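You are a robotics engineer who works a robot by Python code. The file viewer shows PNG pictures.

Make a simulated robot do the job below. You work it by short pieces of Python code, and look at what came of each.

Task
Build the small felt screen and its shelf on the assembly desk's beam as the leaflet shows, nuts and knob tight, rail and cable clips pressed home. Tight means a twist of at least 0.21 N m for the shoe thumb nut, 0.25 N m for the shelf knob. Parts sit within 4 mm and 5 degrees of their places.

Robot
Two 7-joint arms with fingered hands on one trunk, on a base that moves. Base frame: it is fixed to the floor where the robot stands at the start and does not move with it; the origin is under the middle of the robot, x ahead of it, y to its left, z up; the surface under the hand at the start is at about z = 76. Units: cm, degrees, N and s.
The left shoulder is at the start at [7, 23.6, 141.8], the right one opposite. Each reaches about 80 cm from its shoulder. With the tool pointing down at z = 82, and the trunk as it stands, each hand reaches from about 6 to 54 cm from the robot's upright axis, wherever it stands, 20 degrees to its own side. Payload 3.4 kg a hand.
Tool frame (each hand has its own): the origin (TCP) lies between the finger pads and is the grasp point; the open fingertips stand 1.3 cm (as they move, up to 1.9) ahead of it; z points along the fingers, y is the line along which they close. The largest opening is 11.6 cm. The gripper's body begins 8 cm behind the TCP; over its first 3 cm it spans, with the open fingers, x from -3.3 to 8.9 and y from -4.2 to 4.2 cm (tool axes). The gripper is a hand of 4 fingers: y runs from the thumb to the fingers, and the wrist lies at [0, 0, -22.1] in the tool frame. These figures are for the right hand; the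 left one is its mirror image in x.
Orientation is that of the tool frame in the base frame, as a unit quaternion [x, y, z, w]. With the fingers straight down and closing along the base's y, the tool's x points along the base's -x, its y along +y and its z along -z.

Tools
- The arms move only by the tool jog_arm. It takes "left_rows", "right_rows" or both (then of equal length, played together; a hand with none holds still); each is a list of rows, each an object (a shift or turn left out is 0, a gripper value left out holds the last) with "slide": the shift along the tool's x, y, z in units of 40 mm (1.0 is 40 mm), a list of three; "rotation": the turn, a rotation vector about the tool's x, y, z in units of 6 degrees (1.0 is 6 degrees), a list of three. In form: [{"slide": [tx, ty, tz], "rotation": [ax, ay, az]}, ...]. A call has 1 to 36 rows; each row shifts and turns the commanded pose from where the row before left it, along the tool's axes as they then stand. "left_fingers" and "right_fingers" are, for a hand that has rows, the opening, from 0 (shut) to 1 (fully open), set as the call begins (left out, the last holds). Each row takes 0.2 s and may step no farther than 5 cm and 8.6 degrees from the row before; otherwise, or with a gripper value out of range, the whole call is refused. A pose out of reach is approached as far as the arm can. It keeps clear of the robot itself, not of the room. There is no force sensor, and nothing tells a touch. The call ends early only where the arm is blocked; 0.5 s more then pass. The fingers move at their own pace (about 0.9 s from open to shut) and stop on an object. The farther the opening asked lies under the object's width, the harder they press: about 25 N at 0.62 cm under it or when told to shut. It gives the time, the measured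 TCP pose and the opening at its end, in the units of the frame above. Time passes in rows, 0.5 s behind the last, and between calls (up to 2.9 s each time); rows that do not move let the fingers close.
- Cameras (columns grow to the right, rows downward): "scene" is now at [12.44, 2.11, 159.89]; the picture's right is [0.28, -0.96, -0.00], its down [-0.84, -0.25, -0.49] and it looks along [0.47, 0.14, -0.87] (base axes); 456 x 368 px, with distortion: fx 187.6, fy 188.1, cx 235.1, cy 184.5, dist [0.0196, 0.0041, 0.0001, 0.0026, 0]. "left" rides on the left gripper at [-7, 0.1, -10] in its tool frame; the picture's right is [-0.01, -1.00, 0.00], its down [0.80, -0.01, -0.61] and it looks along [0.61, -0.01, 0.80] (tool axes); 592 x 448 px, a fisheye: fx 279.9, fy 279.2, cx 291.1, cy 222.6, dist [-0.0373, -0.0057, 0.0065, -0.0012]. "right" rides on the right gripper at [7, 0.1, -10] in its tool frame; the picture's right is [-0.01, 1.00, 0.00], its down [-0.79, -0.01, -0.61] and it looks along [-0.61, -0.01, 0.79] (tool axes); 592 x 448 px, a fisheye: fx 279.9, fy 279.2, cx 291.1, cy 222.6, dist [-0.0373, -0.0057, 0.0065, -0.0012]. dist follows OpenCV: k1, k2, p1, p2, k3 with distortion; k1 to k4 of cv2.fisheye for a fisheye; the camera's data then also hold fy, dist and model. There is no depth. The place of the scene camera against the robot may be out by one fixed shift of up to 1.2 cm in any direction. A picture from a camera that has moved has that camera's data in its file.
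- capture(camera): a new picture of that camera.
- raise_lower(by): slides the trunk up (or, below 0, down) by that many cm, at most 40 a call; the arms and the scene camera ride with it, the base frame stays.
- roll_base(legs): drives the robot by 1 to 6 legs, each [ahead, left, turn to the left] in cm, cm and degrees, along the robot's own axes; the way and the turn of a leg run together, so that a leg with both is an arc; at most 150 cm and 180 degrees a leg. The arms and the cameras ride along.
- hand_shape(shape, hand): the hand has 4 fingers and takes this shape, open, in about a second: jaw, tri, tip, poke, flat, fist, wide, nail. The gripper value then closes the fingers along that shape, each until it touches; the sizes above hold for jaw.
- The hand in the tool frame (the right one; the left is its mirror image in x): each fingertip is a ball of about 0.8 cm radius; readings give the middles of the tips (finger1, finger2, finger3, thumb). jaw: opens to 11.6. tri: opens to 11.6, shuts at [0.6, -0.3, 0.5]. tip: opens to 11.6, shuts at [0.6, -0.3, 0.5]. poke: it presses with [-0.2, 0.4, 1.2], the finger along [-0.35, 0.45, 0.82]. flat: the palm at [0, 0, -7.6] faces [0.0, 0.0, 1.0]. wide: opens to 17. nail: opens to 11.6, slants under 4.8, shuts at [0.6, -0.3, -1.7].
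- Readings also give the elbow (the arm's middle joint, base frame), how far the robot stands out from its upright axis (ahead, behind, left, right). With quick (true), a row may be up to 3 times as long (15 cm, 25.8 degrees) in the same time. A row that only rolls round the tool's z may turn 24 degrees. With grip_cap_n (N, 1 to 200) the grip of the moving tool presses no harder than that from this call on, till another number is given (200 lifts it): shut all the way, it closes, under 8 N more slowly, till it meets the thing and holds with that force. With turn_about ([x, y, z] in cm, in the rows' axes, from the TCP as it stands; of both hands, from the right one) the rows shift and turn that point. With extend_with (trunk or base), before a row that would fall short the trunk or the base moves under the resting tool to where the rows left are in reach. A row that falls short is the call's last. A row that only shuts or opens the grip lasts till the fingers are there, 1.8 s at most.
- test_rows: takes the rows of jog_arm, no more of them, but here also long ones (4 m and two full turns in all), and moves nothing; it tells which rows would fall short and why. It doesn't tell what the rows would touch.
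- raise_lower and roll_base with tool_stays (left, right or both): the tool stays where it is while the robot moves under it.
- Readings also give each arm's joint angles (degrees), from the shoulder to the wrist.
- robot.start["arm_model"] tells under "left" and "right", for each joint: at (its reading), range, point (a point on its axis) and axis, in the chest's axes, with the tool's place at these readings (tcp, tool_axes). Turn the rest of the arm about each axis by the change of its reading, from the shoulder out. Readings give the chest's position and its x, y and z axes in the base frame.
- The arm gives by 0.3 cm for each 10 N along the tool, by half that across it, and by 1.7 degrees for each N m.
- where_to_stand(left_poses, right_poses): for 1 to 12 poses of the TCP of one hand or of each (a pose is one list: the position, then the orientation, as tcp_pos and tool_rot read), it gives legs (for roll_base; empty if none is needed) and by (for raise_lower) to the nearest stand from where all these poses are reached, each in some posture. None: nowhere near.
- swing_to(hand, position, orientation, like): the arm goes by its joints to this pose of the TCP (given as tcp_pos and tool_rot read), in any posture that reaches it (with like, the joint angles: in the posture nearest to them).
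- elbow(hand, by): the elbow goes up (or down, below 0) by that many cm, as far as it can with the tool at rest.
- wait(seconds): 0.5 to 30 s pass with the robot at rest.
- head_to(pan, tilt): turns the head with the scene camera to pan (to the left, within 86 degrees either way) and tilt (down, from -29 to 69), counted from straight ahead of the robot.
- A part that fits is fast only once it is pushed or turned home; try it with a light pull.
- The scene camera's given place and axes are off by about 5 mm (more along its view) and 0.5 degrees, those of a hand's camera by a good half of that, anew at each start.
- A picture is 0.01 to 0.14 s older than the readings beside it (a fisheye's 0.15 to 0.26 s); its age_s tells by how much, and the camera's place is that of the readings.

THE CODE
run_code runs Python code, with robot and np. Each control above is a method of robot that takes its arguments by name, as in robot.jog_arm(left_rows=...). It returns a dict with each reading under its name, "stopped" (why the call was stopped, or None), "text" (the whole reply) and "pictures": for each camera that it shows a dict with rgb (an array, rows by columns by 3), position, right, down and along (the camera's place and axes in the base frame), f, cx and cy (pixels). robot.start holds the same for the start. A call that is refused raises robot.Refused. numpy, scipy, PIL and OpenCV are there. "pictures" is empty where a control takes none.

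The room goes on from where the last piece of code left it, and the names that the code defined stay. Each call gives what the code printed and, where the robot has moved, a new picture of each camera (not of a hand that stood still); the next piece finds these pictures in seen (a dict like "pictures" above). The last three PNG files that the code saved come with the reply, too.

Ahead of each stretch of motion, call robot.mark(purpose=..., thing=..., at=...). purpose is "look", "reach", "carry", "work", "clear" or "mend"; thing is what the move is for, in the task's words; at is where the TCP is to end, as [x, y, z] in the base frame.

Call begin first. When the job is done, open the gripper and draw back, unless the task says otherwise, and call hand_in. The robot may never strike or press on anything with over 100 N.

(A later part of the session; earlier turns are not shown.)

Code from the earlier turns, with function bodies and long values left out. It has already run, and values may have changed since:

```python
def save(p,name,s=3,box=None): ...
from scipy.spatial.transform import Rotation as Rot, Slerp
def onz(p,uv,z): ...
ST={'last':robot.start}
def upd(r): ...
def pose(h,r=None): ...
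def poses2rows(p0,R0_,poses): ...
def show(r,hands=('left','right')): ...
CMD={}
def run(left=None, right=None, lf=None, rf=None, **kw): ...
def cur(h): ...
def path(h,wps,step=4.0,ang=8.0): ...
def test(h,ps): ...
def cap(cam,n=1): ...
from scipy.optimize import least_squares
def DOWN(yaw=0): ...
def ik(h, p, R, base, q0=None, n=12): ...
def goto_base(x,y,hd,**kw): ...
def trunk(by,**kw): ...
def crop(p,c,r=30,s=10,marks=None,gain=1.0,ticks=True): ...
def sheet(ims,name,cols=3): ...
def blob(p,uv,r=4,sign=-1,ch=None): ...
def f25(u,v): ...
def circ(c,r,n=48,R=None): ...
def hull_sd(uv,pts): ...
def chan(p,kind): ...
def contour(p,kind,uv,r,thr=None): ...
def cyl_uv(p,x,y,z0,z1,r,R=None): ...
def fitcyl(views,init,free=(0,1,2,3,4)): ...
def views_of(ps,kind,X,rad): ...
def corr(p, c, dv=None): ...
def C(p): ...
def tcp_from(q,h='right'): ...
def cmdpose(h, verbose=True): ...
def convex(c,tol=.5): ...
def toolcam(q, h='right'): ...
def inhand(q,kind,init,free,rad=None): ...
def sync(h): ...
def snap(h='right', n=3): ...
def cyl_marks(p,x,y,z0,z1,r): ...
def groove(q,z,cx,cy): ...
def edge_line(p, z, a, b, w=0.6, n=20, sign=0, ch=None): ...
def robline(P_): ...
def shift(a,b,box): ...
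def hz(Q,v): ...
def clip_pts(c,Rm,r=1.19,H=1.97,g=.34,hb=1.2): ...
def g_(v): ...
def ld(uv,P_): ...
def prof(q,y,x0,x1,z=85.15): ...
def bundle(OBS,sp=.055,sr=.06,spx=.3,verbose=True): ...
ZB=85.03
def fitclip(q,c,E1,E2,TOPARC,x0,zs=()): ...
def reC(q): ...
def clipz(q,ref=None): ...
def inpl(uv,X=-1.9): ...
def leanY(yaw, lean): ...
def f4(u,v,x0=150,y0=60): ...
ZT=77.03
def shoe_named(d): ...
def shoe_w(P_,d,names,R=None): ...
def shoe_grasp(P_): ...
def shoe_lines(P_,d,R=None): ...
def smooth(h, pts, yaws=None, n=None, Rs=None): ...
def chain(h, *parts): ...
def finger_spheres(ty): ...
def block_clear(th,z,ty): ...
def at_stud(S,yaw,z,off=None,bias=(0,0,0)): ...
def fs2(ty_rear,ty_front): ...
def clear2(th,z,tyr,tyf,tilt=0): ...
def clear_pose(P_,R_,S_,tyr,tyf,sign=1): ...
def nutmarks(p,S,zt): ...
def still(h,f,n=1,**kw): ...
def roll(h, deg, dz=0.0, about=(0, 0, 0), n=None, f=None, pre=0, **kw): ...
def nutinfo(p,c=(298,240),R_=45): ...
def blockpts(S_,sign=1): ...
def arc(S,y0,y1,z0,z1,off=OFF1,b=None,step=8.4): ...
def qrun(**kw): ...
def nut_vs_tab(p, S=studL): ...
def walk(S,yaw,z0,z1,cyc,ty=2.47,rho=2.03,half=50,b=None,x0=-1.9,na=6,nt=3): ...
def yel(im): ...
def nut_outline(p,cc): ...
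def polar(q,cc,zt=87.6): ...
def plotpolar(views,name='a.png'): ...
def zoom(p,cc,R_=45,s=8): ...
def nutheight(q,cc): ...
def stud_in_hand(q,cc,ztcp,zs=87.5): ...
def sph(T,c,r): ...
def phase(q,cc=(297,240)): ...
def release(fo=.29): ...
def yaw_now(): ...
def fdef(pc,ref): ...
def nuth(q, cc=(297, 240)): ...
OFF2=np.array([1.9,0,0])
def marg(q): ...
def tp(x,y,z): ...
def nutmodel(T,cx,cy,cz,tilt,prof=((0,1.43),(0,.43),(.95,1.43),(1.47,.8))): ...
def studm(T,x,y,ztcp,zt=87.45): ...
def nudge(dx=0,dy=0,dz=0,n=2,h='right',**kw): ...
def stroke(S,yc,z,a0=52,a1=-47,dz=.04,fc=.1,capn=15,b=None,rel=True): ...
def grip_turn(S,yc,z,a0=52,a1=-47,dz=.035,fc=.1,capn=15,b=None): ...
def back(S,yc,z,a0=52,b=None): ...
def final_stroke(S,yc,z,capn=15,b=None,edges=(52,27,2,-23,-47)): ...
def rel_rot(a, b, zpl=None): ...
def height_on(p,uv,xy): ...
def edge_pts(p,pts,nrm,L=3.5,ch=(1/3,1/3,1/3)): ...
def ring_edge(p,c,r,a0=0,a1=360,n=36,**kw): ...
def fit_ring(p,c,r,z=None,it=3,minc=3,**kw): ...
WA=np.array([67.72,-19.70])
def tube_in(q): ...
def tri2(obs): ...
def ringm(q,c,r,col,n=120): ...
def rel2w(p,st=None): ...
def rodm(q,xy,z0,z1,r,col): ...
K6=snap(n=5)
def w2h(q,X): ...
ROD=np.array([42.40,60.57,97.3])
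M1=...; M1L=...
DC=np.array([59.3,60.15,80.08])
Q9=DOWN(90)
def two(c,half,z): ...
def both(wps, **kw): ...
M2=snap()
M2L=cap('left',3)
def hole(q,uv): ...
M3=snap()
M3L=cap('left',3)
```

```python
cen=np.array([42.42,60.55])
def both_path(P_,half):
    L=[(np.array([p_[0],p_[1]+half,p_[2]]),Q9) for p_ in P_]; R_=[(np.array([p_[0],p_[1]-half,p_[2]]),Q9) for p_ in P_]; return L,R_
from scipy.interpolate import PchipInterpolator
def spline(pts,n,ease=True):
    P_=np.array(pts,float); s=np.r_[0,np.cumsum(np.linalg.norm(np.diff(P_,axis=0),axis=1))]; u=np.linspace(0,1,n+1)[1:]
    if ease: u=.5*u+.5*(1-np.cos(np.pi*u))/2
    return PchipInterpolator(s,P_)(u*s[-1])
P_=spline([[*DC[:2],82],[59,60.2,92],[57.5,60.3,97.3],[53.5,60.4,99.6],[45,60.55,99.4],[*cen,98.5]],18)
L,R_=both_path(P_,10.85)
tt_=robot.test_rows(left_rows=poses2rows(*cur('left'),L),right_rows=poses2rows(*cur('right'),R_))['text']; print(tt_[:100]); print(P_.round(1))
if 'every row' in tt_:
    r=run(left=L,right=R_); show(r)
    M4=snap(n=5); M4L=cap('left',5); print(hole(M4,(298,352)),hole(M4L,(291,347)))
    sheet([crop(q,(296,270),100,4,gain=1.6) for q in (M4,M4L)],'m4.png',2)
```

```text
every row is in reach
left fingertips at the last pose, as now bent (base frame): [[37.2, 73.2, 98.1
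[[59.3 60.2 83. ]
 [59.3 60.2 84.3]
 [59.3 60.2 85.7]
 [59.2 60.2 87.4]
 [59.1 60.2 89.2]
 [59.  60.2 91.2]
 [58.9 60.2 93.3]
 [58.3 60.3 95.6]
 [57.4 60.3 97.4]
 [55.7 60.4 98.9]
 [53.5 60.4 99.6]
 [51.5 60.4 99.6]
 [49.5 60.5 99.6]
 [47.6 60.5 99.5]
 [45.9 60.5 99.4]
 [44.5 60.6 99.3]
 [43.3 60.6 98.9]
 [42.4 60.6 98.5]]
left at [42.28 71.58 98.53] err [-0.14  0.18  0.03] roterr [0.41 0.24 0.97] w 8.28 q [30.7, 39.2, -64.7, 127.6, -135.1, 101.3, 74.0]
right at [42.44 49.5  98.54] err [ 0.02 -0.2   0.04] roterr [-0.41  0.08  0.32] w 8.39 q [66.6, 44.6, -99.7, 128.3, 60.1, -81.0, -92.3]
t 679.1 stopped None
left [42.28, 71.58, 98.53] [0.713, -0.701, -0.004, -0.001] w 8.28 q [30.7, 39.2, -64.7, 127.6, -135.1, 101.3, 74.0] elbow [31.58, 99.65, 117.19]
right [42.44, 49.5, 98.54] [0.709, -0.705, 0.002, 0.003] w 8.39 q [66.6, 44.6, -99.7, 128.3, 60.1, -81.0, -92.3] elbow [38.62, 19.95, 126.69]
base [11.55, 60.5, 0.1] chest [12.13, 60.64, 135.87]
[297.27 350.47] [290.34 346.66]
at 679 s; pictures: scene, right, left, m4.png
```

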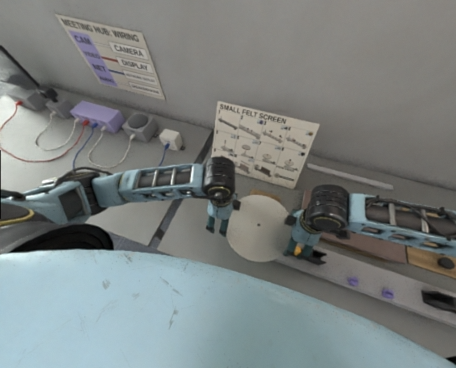

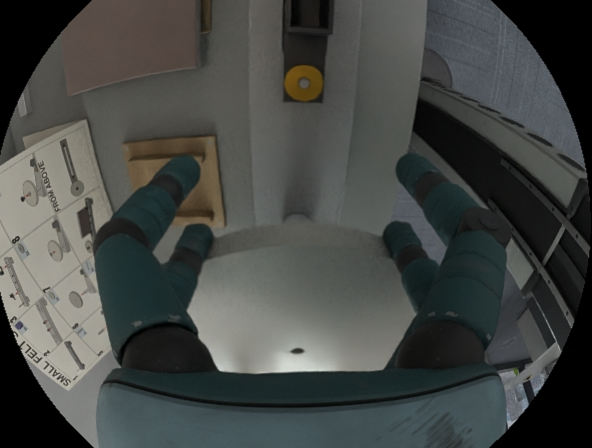

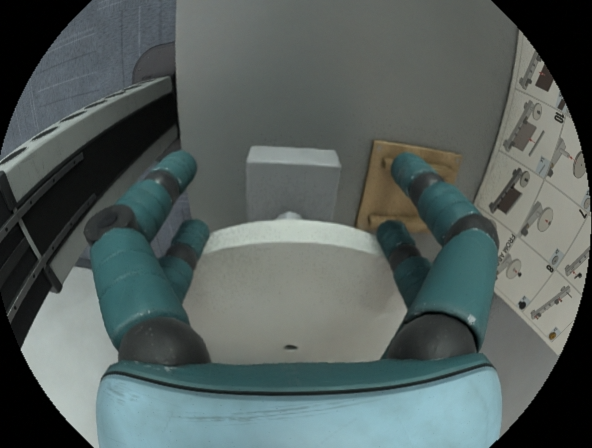

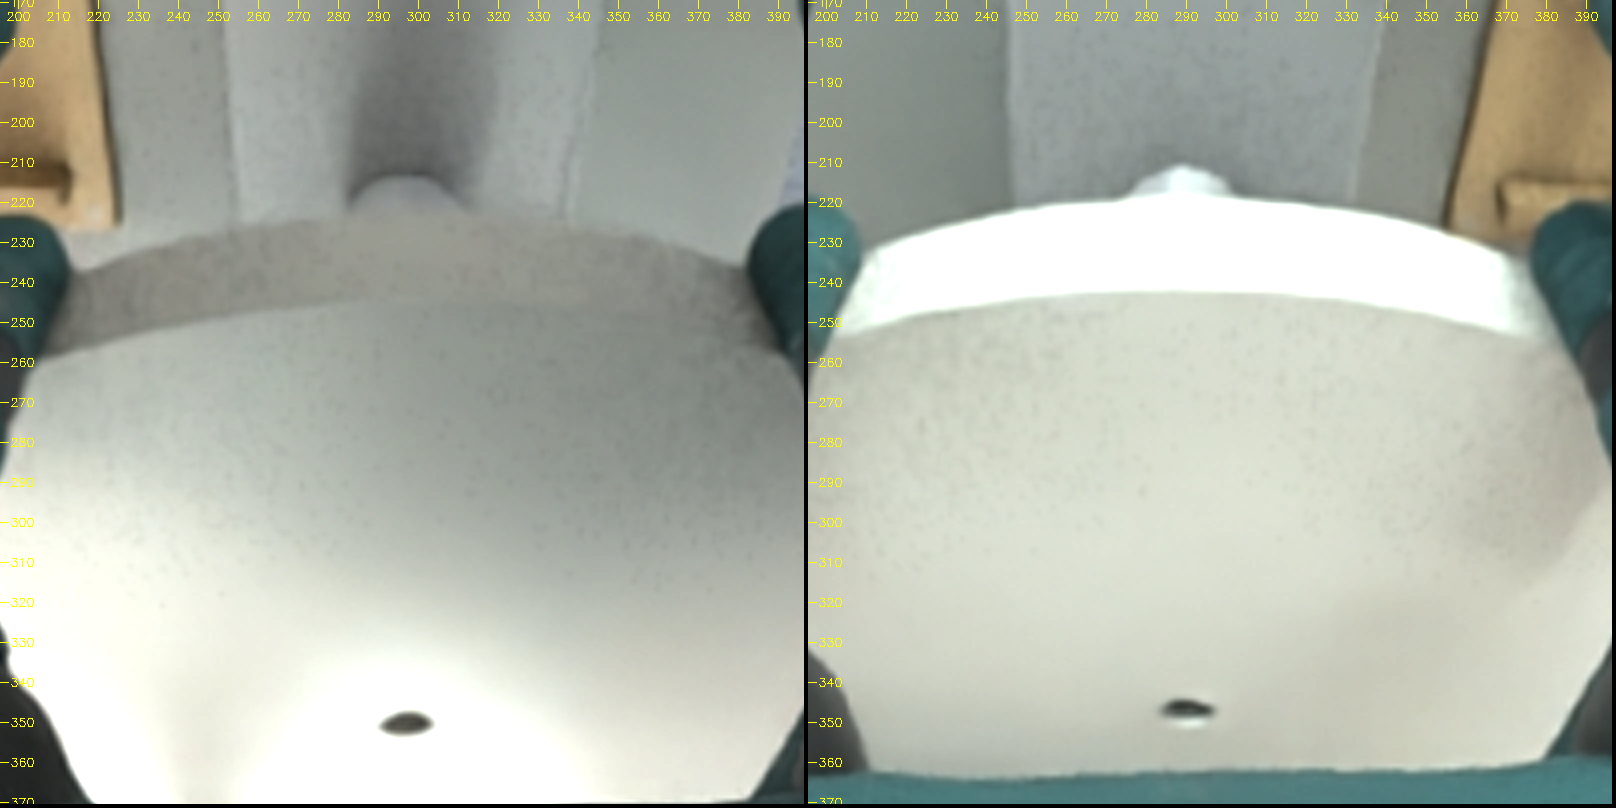

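```python
zb=98.53-.45-.1
for nm,q,hu,a0 in (('R',M4,(298,351),-90),('L',M4L,(291,347),90)):
    H=onz(q,hole(q,hu),zb+1.55)
    E=ring_edge(q,[*ROD[:2],ZB],1.5,a0-45,a0+45,n=16,L=4); X=onz(q,E[:,:2],ZB)[:,:2]; o=least_squares(lambda v:np.hypot(*(X-v).T)-1.5,ROD[:2],loss='soft_l1',f_scale=.03)
    E=np.r_[ring_edge(q,[*ROD[:2],zb],10.07,a0-24,a0-7,n=16,L=5),ring_edge(q,[*ROD[:2],zb],10.07,a0+7,a0+24,n=16,L=5)]; X=onz(q,E[:,:2],zb)[:,:2]; o2=least_squares(lambda v:np.hypot(*(X-v).T)-10.07,ROD[:2],loss='soft_l1',f_scale=.03)
    E=ring_edge(q,[*ROD[:2],zb+1.55],10.07,a0-24,a0+24,n=24,L=5); X=onz(q,E[:,:2],zb+1.55)[:,:2]; o3=least_squares(lambda v:np.hypot(*(X-v).T)-10.07,ROD[:2],loss='soft_l1',f_scale=.03)
    print(nm,'hole',H[:2],'foot',o.x,'rim low',o2.x,'rim top',o3.x)
print(tri2([(M4,hole(M4,(298,351))),(M4L,hole(M4L,(291,347)))]))
print('nut',onz(M4,blob(M4,(304,83),5,sign=1,ch=(0,0,1)),87.45), onz(K6,blob(K6,(94,142),5,sign=1,ch=(0,0,1)),87.45))
```

```text
R hole [42.4 60.8] foot [42.25 60.81] rim low [42.4  60.77] rim top [41.83 60.68]
L hole [42.45 61.18] foot [42.27 60.85] rim low [42.43 60.81] rim top [42.44 60.77]
(array([42.43, 60.99, 99.43]), [array([-0.4,  0. ]), array([-0.4,  0. ])])
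nut [41.79 45.75 87.45] [41.79 45.76 87.45]
at 679 s; pictures: none, as the robot has not moved
```

```python
cen=cen+[-.13,.06]
r=both([(cen,10.85,98.3,1),(cen,10.85,97.35,4)])
M5=snap(n=3); M5L=cap('left',3); print(hole(M5,(298,352)),hole(M5L,(291,347)))
sheet([crop(q,(294,345),28,10,gain=1.3) for q in (M4,M5,M4L,M5L)],'m5.png',2)
```

```text
left at [42.13 71.69 97.28] err [-0.16  0.23 -0.07] roterr [0.49 0.16 0.97] w 8.34 q [29.7, 39.6, -65.7, 126.5, -136.5, 99.5, 73.5]
right at [42.33 49.57 97.2 ] err [ 0.04 -0.19 -0.15] roterr [-0.32  0.16  0.32] w 8.37 q [65.4, 43.9, -100.7, 126.9, 58.6, -79.9, -92.5]
[[-1.86, 5.01, 0.51], [1.88, 5.04, 0.46], [1.87, -5.02, 0.54], [-1.91, -5.06, 0.41]] [[1.89, 4.97, 0.47], [-1.94, 4.98, 0.57], [-1.94, -5.04, 0.48], [1.83, -4.97, 0.49]]
[297.75 350.22] [290.91 346.52]
at 681 s; pictures: scene, right, left, m5.png
```

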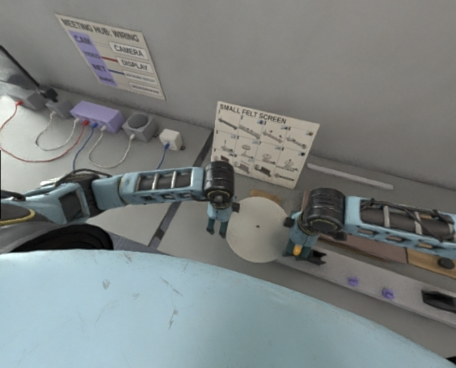

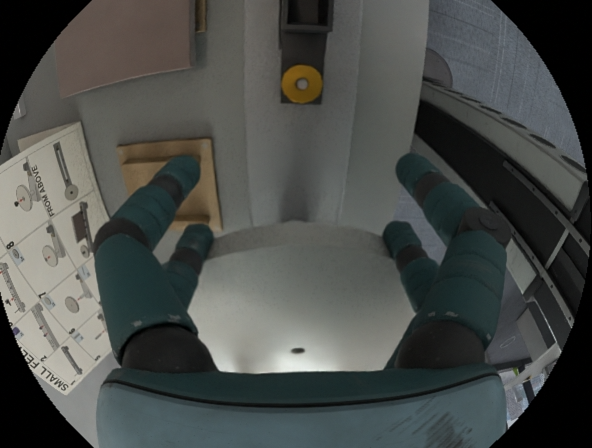

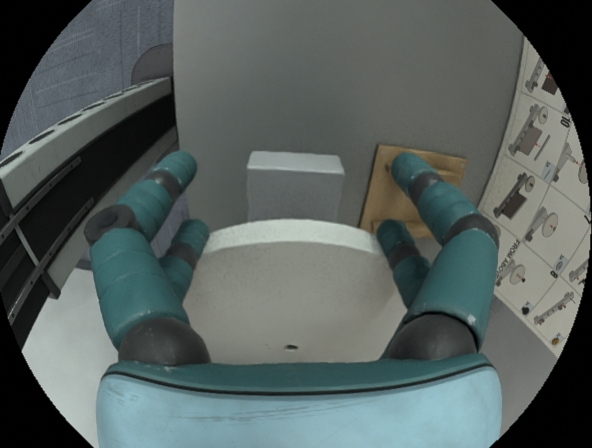

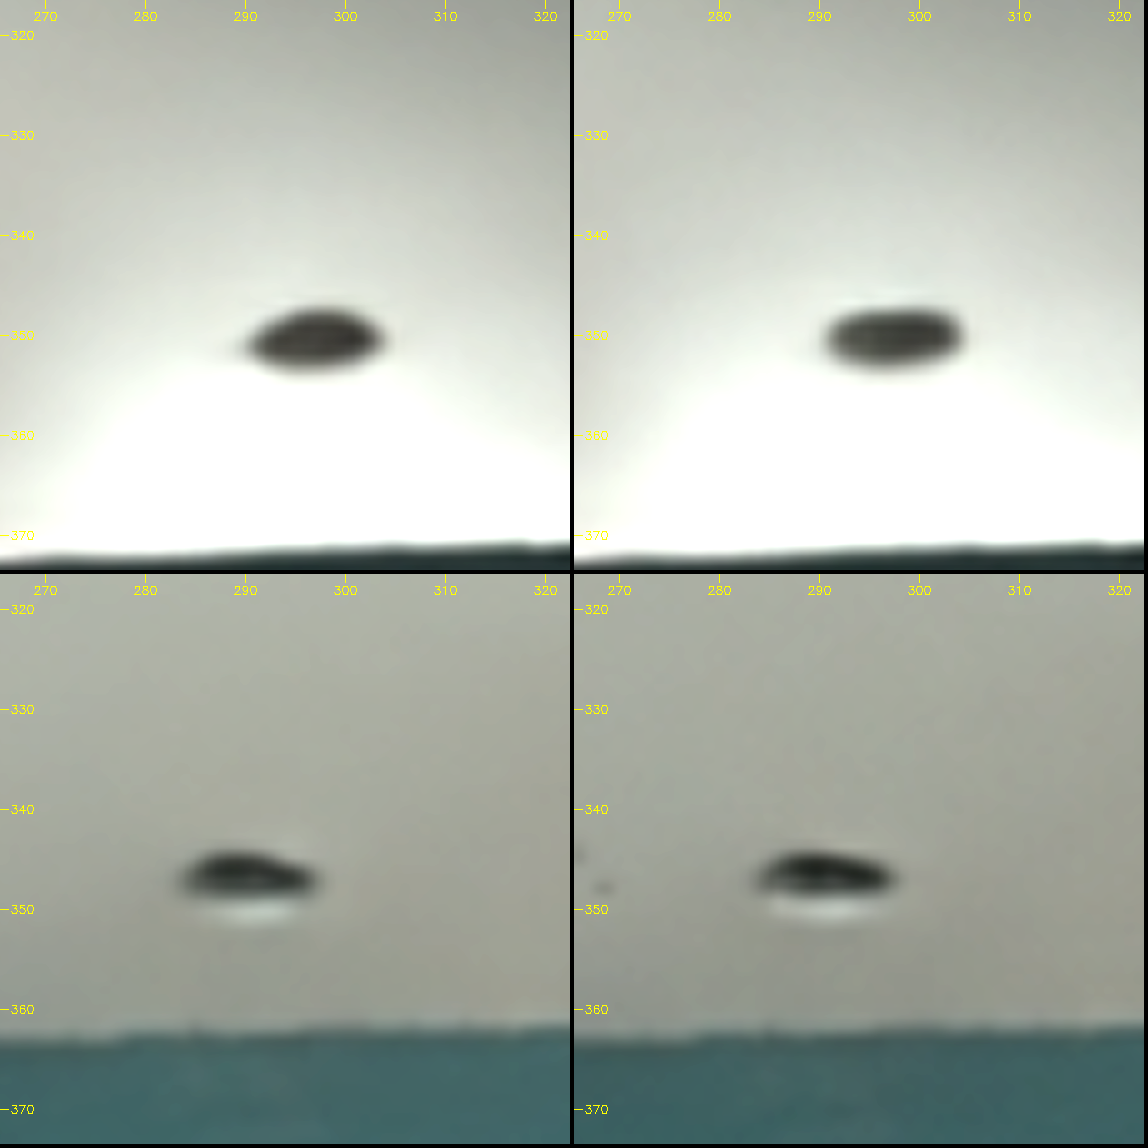

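```python
r=both([(cen,10.85,95.8,4)])
M6=snap(n=2)
ez=(pose('left')[0][2]+pose('right')[0][2])/2-95.8; print(ez)
if ez<.12: r=both([(cen,10.85,94.45,4)])
M7=snap(n=3); M7L=cap('left',3)
sheet([crop(q,(294,340),35,8,gain=1.3) for q in (M6,M7,M7L)],'m7.png',3)
```

```text
left at [42.19 71.68 95.79] err [-0.1   0.22 -0.01] roterr [0.32 0.32 0.97] w 8.26 q [28.9, 39.6, -66.8, 124.5, -138.1, 97.1, 72.7]
right at [42.3  49.52 95.75] err [ 0.01 -0.24 -0.05] roterr [-0.24  0.08  0.32] w 8.36 q [63.9, 43.3, -101.8, 125.0, 56.6, -78.3, -92.7]
[[-1.86, 5.01, 0.51], [1.88, 5.04, 0.46], [1.87, -5.02, 0.54], [-1.91, -5.06, 0.41]] [[1.89, 4.97, 0.47], [-1.94, 4.99, 0.45], [-1.94, -5.04, 0.48], [1.83, -4.97, 0.49]]
-0.029999999999986926
left at [42.14 71.77 94.51] err [-0.15  0.31  0.06] roterr [0.08 0.08 0.81] w 8.2 q [28.1, 39.6, -67.6, 122.9, -139.3, 95.0, 72.0]
right at [42.18 49.7  94.62] err [-0.11 -0.06  0.17] roterr [-0.08  0.24  0.16] w 8.36 q [62.7, 42.9, -102.4, 123.2, 55.5, -76.7, -93.2]
[[-1.86, 5.01, 0.51], [1.88, 4.91, 0.47], [1.94, -4.97, 0.39], [-1.91, -5.06, 0.41]] [[1.89, 4.97, 0.47], [-1.94, 5.0, 0.5], [-1.83, -5.05, 0.4], [1.83, -4.97, 0.49]]
at 683 s; pictures: scene, right, left, m7.png
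```

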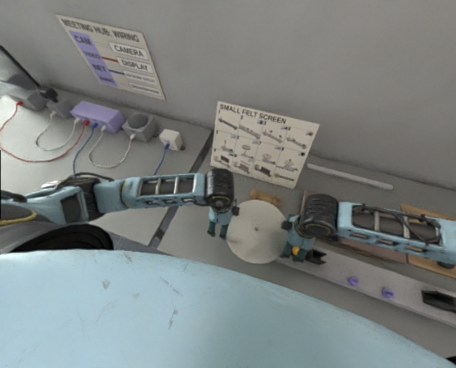

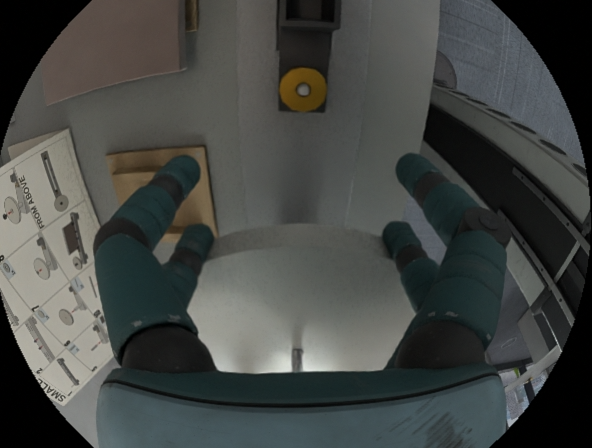

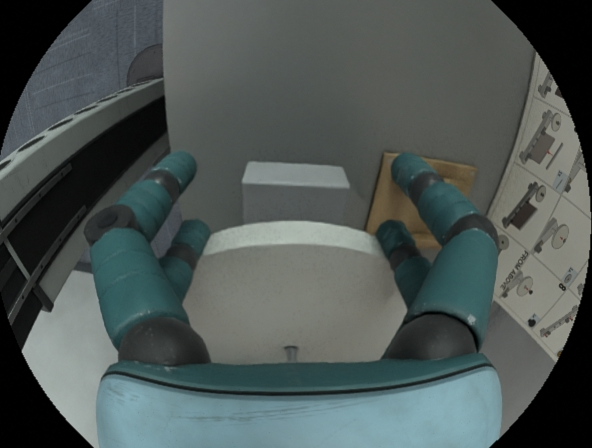

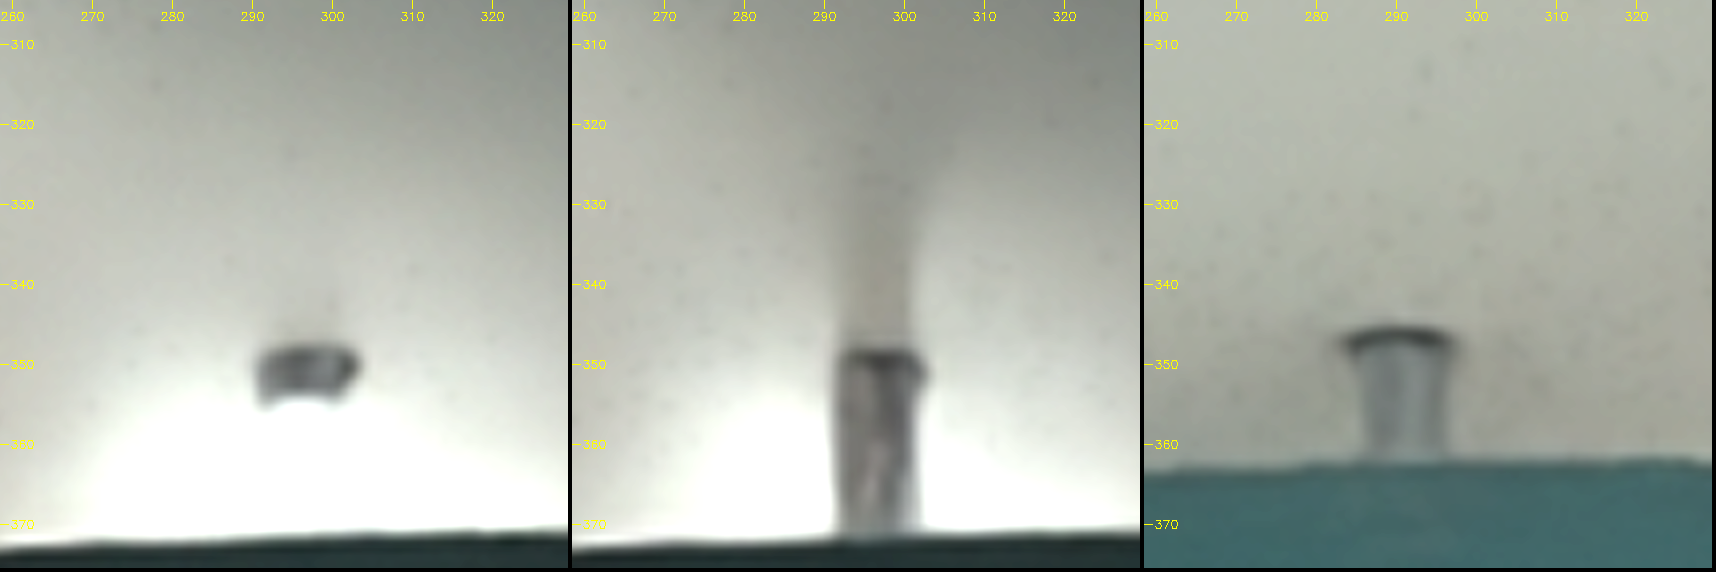

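```python
KN=np.array([61.7,-5.4])
for st in [(12.6,31,26,124),(12.6,30,28,123),(13,30,28,126)]:
    print(st)
    for nm,h,P_,R_,q0 in [('washer','right',at_stud(WA,-30,76.0,OFF2)[0],DOWN(-30),[20,50,-10,45,45,-80,-70]),('knob','right',[*KN,80],DOWN(0),[20,40,-10,75,45,-80,-70]),('rod','right',[44.3,60.6,94.5],DOWN(0),[60,-5,-80,70,60,-90,10]),('rod hi','right',[44.3,60.6,103],DOWN(0),[60,-5,-80,70,60,-90,10]),('park','left',[42.4,78,102],DOWN(90),[40,20,-70,90,-130,90,60])]:
        e,q,el=ik(h,P_,R_,st,q0=np.array(q0,float),n=2); print('  ',nm,round(e,1),q.round(0),el.round(0))
```

```text
(12.6, 31, 26, 124)
   washer 0.3 [ 32.  59. -41.  11. -91.  63.  86.] [ 48.  -3. 112.]
   knob 0.0 [-47.  66.  24.  95.  70. -66. -69.] [ 35. -13. 115.]
   rod 0.0 [ 69. -10. -79.  69.  65. -95.  12.] [ 48.  30. 115.]
   rod hi 0.0 [  78.  -11.  -74.   71.   72. -103.   14.] [ 49.  31. 119.]
   park 0.0 [  62.   57.  -55.  102. -102.  103.   12.] [ 13.  82. 118.]
(12.6, 30, 28, 123)
   washer 0.0 [  9.  57.  11.  30.  55. -72. -87.] [ 45.  -6. 109.]
   knob 0.0 [-53.  63.  31.  98.  69. -69. -68.] [ 35. -13. 114.]
   rod 0.0 [ 69. -10. -77.  69.  64. -97.  12.] [ 48.  30. 114.]
   rod hi 0.0 [  79.  -10.  -73.   70.   72. -104.   15.] [ 49.  31. 119.]
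   park 0.0 [  69.   55.  -61.   98. -101.  103.   10.] [ 13.  81. 118.]
(13, 30, 28, 126)
   washer 0.3 [ 27.  59. -46.  11. -81.  60.  86.] [ 48.  -3. 113.]
   knob 0.0 [-30. 101. -30.  95. 101. -30. -64.] [ 46. -10. 128.]
   rod 0.0 [ 67. -10. -80.  67.  64. -93.  12.] [ 48.  30. 116.]
   rod hi 0.0 [  74.  -10.  -74.   71.   69. -102.   15.] [ 49.  31. 120.]
   park 0.0 [  59.   54.  -54.   99. -106.  102.    9.] [ 12.  80. 118.]
at 683 s; pictures: none, as the robot has not moved
```

```python
stU=(13,28,28); stN=ST['last']['robot x, y, heading']
def w2rel(p,st): return Rot.from_euler('z',-st[2],degrees=True).apply(np.array(p,float)-[st[0],st[1],0])
dzt=123-135.85
pR=rel2w(w2rel(at_stud(WA,-30,87-dzt,OFF2)[0],stU)); yR=-30-28+stN[2]
pL=rel2w(w2rel([42.4,79,103-dzt],stU)); yL=90-28+stN[2]; print(pR,pL)
robot.mark(purpose='clear',thing='shelf',at=[42.3,47.5,101])
r=both([(cen,11.6,94.5,2),(cen,12.8,94.6,2)])
M8=snap(n=2); M8L=cap('left',2)
robot.mark(purpose='reach',thing='washer',at=list(at_stud(WA,-30,87,OFF2)[0]))
psR=smooth('right',[[42.3,46,100],[41.5,30,102.5],[41,10,101.5],pR],n=22,Rs=lambda t:DOWN(90+(yR-90)*max(0,(t-.12)/.88)))
psL=smooth('left',[[42.6,75.5,101],[50,83,110],pL],n=14,Rs=lambda t:DOWN(90+(yL-90)*t))
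print(robot.test_rows(left_rows=poses2rows(*cur('left'),psL+psL[-1:]*8),right_rows=poses2rows(*cur('right'),psR))['text'])
```

```text
[38.6  -8.87 99.85] [ 61.4   91.81 115.85]
left at [42.11 73.42 94.68] err [-0.18  0.01  0.08] roterr [0.   0.32 0.32] w 8.18 q [27.5, 43.3, -66.6, 124.7, -138.2, 93.4, 70.3]
right at [42.39 47.93 94.52] err [ 0.1   0.12 -0.08] roterr [ 0.16 -0.    0.16] w 8.35 q [62.9, 46.6, -102.7, 124.7, 55.1, -75.5, -95.0]
[[-1.86, 5.01, 0.51], [1.88, 4.91, 0.47], [1.91, -4.89, 0.49], [-1.91, -5.06, 0.41]] [[1.89, 4.97, 0.47], [-1.9, 4.92, 0.48], [-1.93, -4.9, 0.48], [1.83, -4.97, 0.49]]
every row is in reach
left fingertips at the last pose, as now bent (base frame): [[57.6, 95.8, 115.4], [55.9, 92.4, 115.5], [64.6, 87.8, 115.4], [66.4, 91.1, 115.5]]
right fingertips at the last pose, as now bent (base frame): [[41.9, -4.5, 99.2], [43.8, -7.8, 99.2], [35.5, -13.0, 99.1], [33.4, -9.8, 99.1]]
at 685 s; pictures: scene, right, left
```

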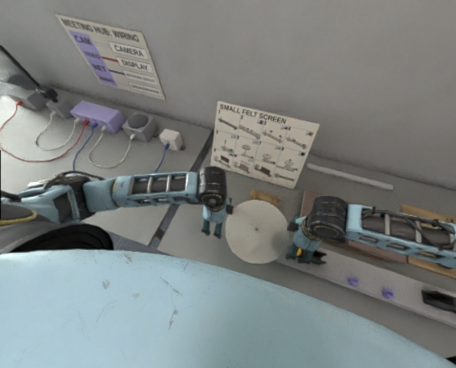

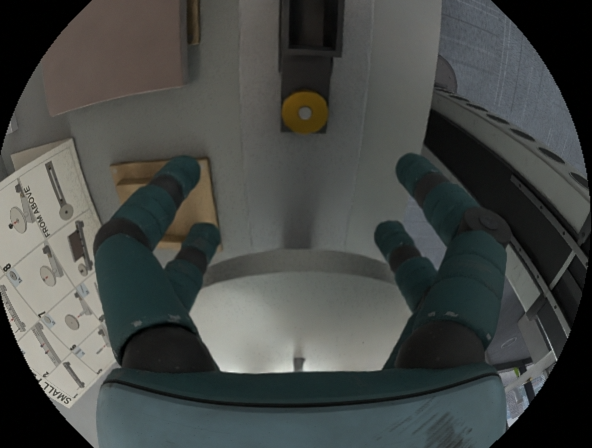

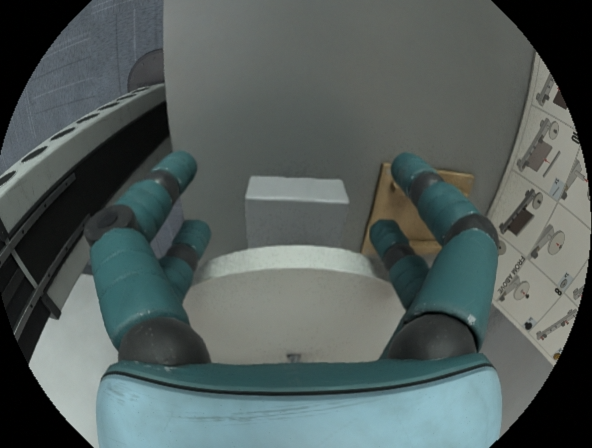

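```python
r=run(left=psL,right=psR)
r=goto_base(*stU)
r=trunk(123-r['chest position'][2])
r=upd(robot.hand_shape(shape='nail',hand='right')); print(r['right_fingertips'],r['right_width'],r['right_tcp_pos'])
N1=snap(); N1L=cap('left',3)
```

```text
left at [ 61.13  91.72 115.91] err [-0.27 -0.09  0.06] roterr [0.04 0.16 0.16] w 8.28 q [66.4, 56.4, -54.9, 96.3, -101.6, 106.1, 6.3]
right at [38.64 -8.92 99.73] err [ 0.04 -0.05 -0.12] roterr [ 0.15 -0.21  0.16] w 8.38 q [67.9, 97.3, -100.8, 64.9, 108.2, -62.0, -69.3]
t 692.7 stopped None
left [42.04, 79.4, 115.79] [0.711, -0.703, 0.0, 0.001] w 8.28 q [66.3, 56.5, -54.9, 96.1, -101.6, 105.9, 6.0] elbow [12.52, 79.11, 130.38]
right [70.14, -19.93, 99.8] [0.254, 0.967, 0.001, 0.0] w 8.38 q [67.9, 97.4, -100.7, 65.1, 108.1, -62.0, -69.2] elbow [43.55, -13.62, 135.32]
base [13.52, 28.17, 28.4] chest [13.86, 28.55, 135.7]
t 694.9 stopped None
left [42.0, 79.16, 103.28] [0.711, -0.703, 0.0, 0.001] w 8.28 q [65.5, 56.3, -54.2, 96.3, -102.1, 106.0, 6.0] elbow [12.42, 79.19, 117.6]
right [70.22, -20.2, 87.07] [0.254, 0.967, 0.002, 0.0] w 8.38 q [71.0, 97.0, -103.8, 64.5, 107.9, -62.0, -69.4] elbow [43.4, -13.64, 122.67]
base [13.52, 28.16, 28.3] chest [13.88, 28.22, 123.21]
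[[1.86, 6.62, 0.37], [-1.91, 6.47, 0.39], [-1.89, -6.65, 0.5], [1.9, -6.64, 0.51]] 11.5 [70.25, -20.17, 87.05]
at 696 s; pictures: scene, right, left
```

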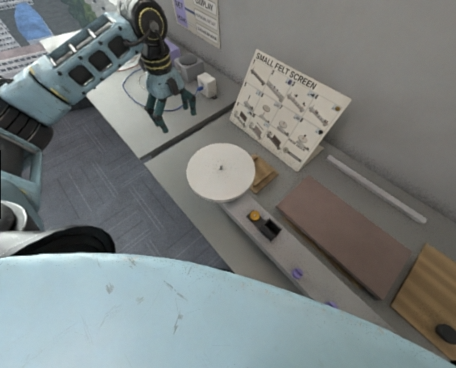

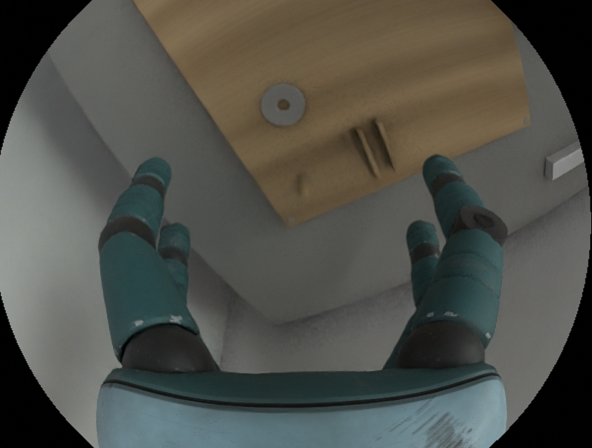

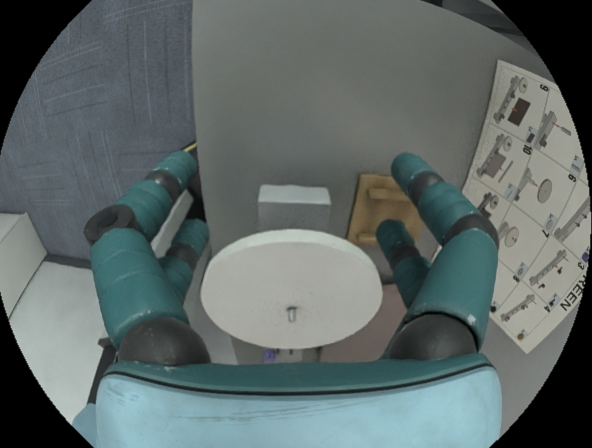

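```python
CMD['right']=(pose('right')[0],DOWN(-29.7)); sync('right'); print(cur('right')[0],N1['tcp'],pose('right')[1].as_matrix()[:,0])
CMD['left']=(pose('left')[0],DOWN(90.5))
wf=fit_ring(N1,onz(N1,(283.5,104.5),ZT+.2),1.55,ch=(-.5,0,1)); print(wf); WA=wf[0][:2]
b1=N1['tcp']-cur('right')[0]; b1[2]=0
tg=at_stud(WA,-29.7,80.0,OFF2,b1)
r=run(right=path('right',[(*tg,1.5)]),rf=.355); print(r['right_fingertips'])
N2=snap(); save(N2,'n2.png',2)
```

```text
[ 70.17 -20.05  87.02] [ 70.26 -20.16  87.07] [-0.87  0.49  0.  ]
(array([ 67.74, -19.72,  77.23]), np.float64(1.5900288764732708), 36, np.float64(0.013726091791358586))
right at [ 69.4  -20.54  80.09] err [0.11 0.02 0.09] roterr [ 0.22 -0.06  0.27] w 4.02 q [62.5, 87.8, -112.9, 55.2, 124.0, -50.0, -77.2]
[[1.91, 2.61, -1.41], [-1.93, 2.67, -1.55], [-1.87, -2.59, -1.63], [1.95, -2.77, -1.62]]
at 698 s; pictures: scene, right, n2.png
```

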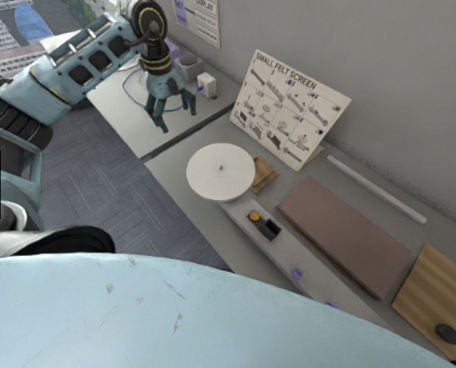

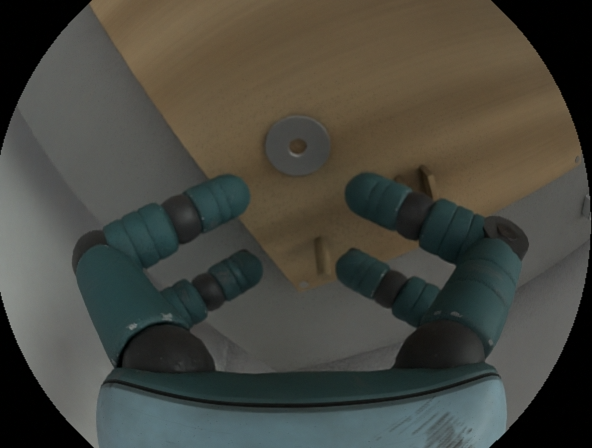

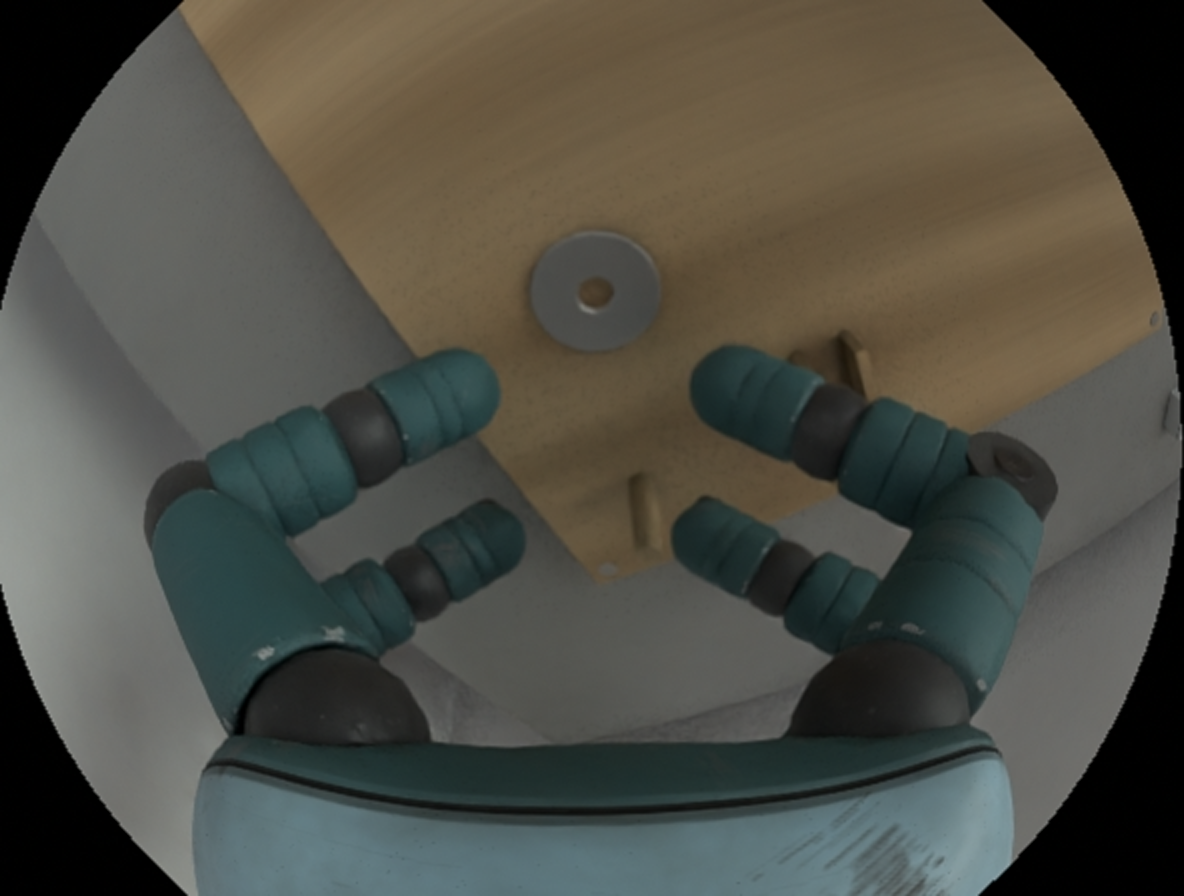

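```python
def washer_in(q,z):
    T=toolcam(q['raw']); w=fit_ring(T,[-1.9,0,z],1.58,ch=(-.5,0,1),L=5,it=4); return np.array([-w[0][0],w[0][1]]),w[1:]
w=washer_in(N2,ZT+.2-N2['tcp'][2]); print(w)
P0,R0=cur('right'); Pt=P0+R0.apply([w[0][0]-1.92,w[0][1]+.04,0]); Pt[2]=76.65
ps=path('right',[(Pt+[0,0,.8],R0,1.3),(Pt,R0,.4)]); print(test('right',ps+[(Pt-[0,0,.8],R0)])[:40])
r=run(right=ps); print(r['right_fingertips'])
N3=snap(n=4); print(washer_in(N3,ZT+.2-N3['tcp'][2]),N3['tcp'])
sheet([crop(N3,(298,185),90,6,gain=1.7)],'n3.png',1)
```

```text
(array([1.9 , 0.01]), (np.float64(1.6020693859174813), 36, np.float64(0.008703485418180501)))
5 every row is in reach
every row is in reach
right fingertips a
right at [ 69.29 -20.43  76.75] err [-0.05  0.09  0.1 ] roterr [ 0.22 -0.06  0.27] w 4.07 q [55.4, 80.9, -114.2, 47.4, 134.8, -46.7, -82.9]
[[1.89, 2.72, -1.49], [-1.92, 2.58, -1.48], [-1.87, -2.59, -1.63], [1.95, -2.77, -1.62]]
(array([ 1.91, -0.1 ]), (np.float64(1.591399265256045), 36, np.float64(0.010200257002271772))) [ 69.32 -20.47  76.68]
at 699 s; pictures: scene, right, n3.png
```

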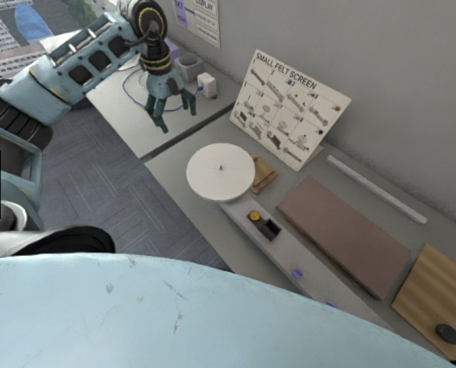

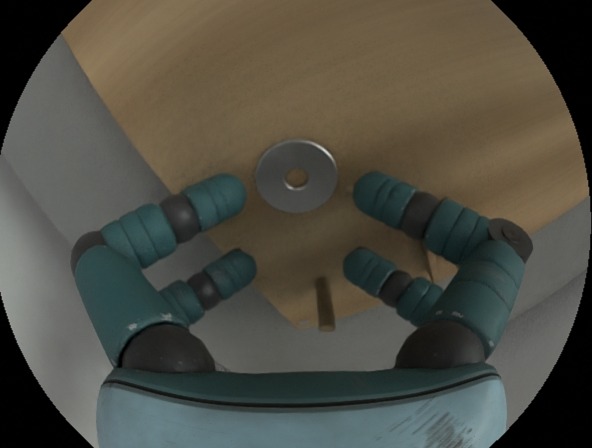

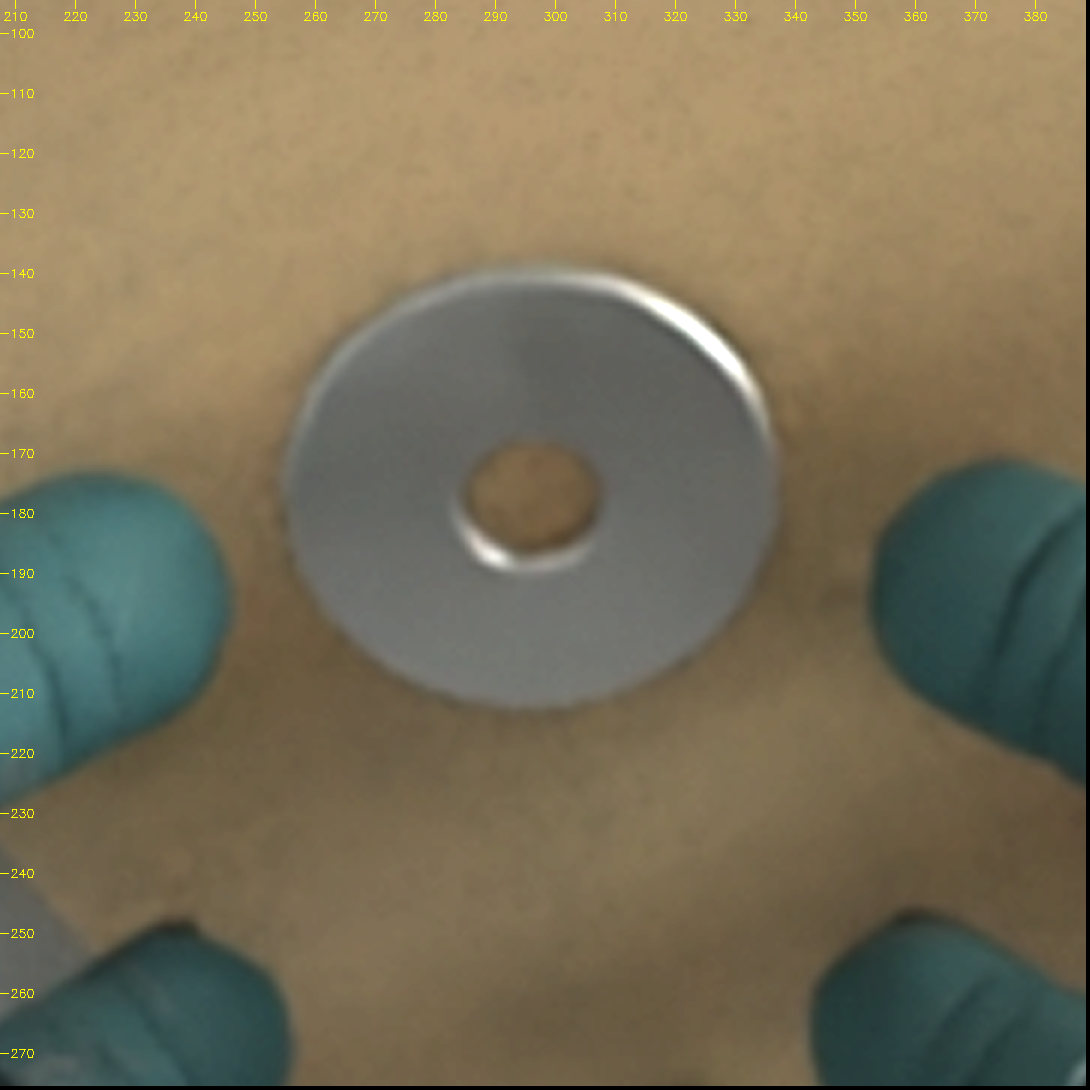

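```python
r=nudge(0,-.08,.55,2); print(r['right_fingertips'])
N4=snap(n=4)
def wz(q,z0):
    o=[]
    w=washer_in(q,z0); return w[0],w[1][0]
z0=ZT+.2-76.68
a=wz(N3,z0); b=wz(N4,z0); print(a,b,'sank by',(z0*-1+10)*(1-a[1]/b[1]))
print([shift(N3,N4,bx_)[0] for bx_ in ((205,175,245,220),(352,172,392,220),(215,247,255,285),(343,247,383,285))])
sheet([crop(q,(298,205),90,4,gain=1.7) for q in (N3,N4)],'n4.png',2)
```

```text
right at [ 69.27 -20.61  76.28] err [-0.03 -0.02  0.18] roterr [ 0.22 -0.06  0.38] w 4.07 q [54.0, 79.8, -114.1, 46.0, 136.6, -46.4, -83.9]
[[1.89, 2.72, -1.49], [-1.89, 2.68, -1.46], [-1.87, -2.59, -1.63], [1.95, -2.77, -1.62]]
(array([ 1.91, -0.1 ]), np.float64(1.5912846299579557)) (array([ 1.62, -0.11]), np.float64(1.6633333570370201)) sank by 0.40933494660986697
[array([-0.25, -0.47]), array([-0.22, -0.11]), array([ 0.09, -0.54]), array([-0.51, -0.44])]
at 700 s; pictures: scene, right, n4.png
```

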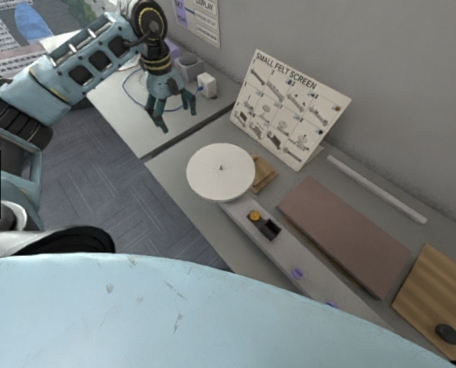

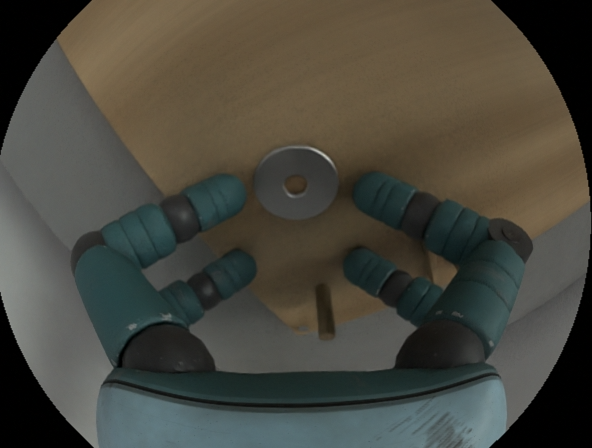

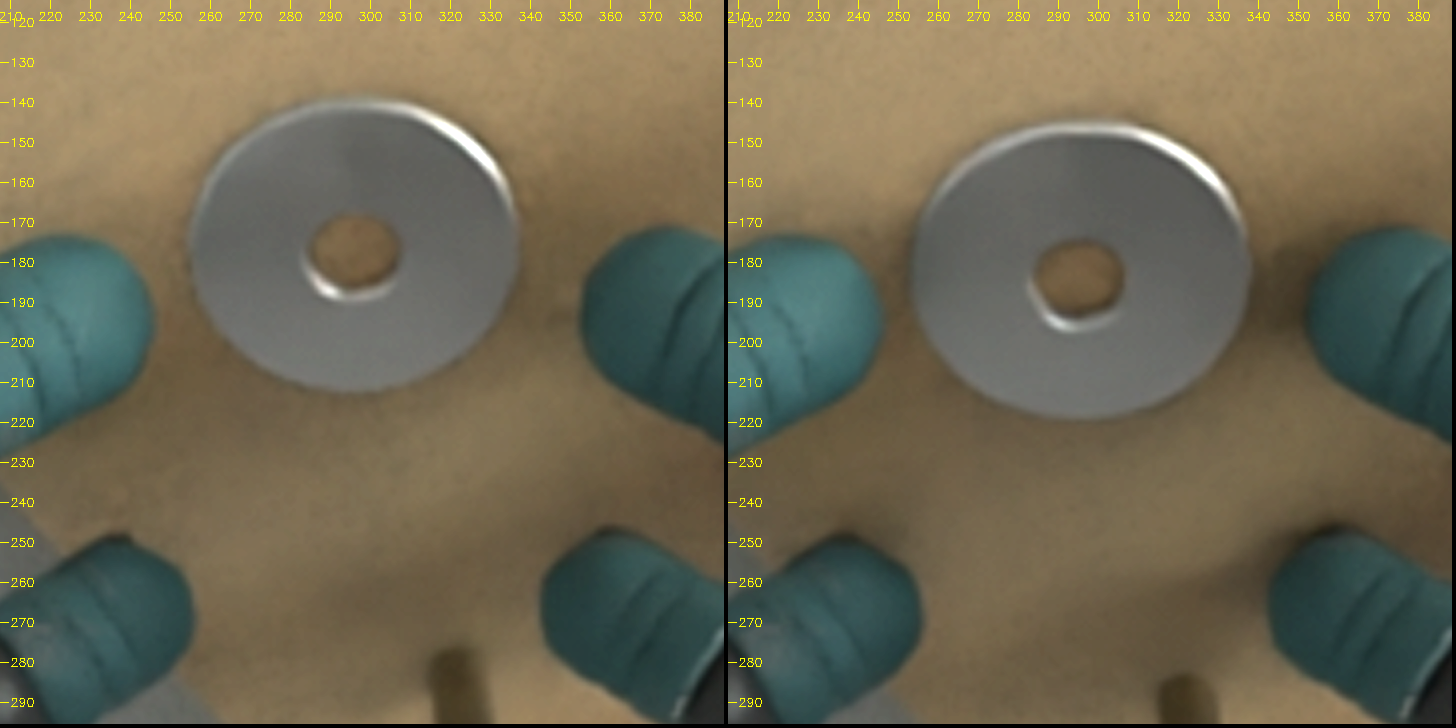

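```python
r=nudge(0,-.06,.25,1); print(r['right_fingertips'])
N5=snap(n=3); c5=wz(N5,z0); print(c5,'sank by',(z0*-1+10)*(1-b[1]/c5[1]))
r=still('right',0.0,grip_cap_n=5); print(r['right_fingertips'],r['right_tcp_pos'])
N6=snap(n=3)
sheet([crop(q,(298,205),90,4,gain=1.7) for q in (N5,N6)],'n6.png',2)
```

```text
right at [ 69.25 -20.63  76.26] err [-0.02  0.01  0.41] roterr [ 0.19 -0.17  0.27] w 4.0 q [53.4, 79.4, -114.0, 45.3, 137.3, -46.3, -84.4]
[[1.86, 2.66, -1.6], [-1.95, 2.72, -1.64], [-1.87, -2.59, -1.63], [1.8, -2.62, -1.6]]
(array([ 1.55, -0.06]), np.float64(1.6885923911166951)) sank by 0.1413590830496839
[[1.83, 1.99, -1.76], [-1.87, 1.81, -1.73], [-1.93, -1.76, -1.83], [1.88, -1.78, -1.69]] [69.02, -20.67, 76.01]
at 702 s; pictures: scene, right, n6.png
```

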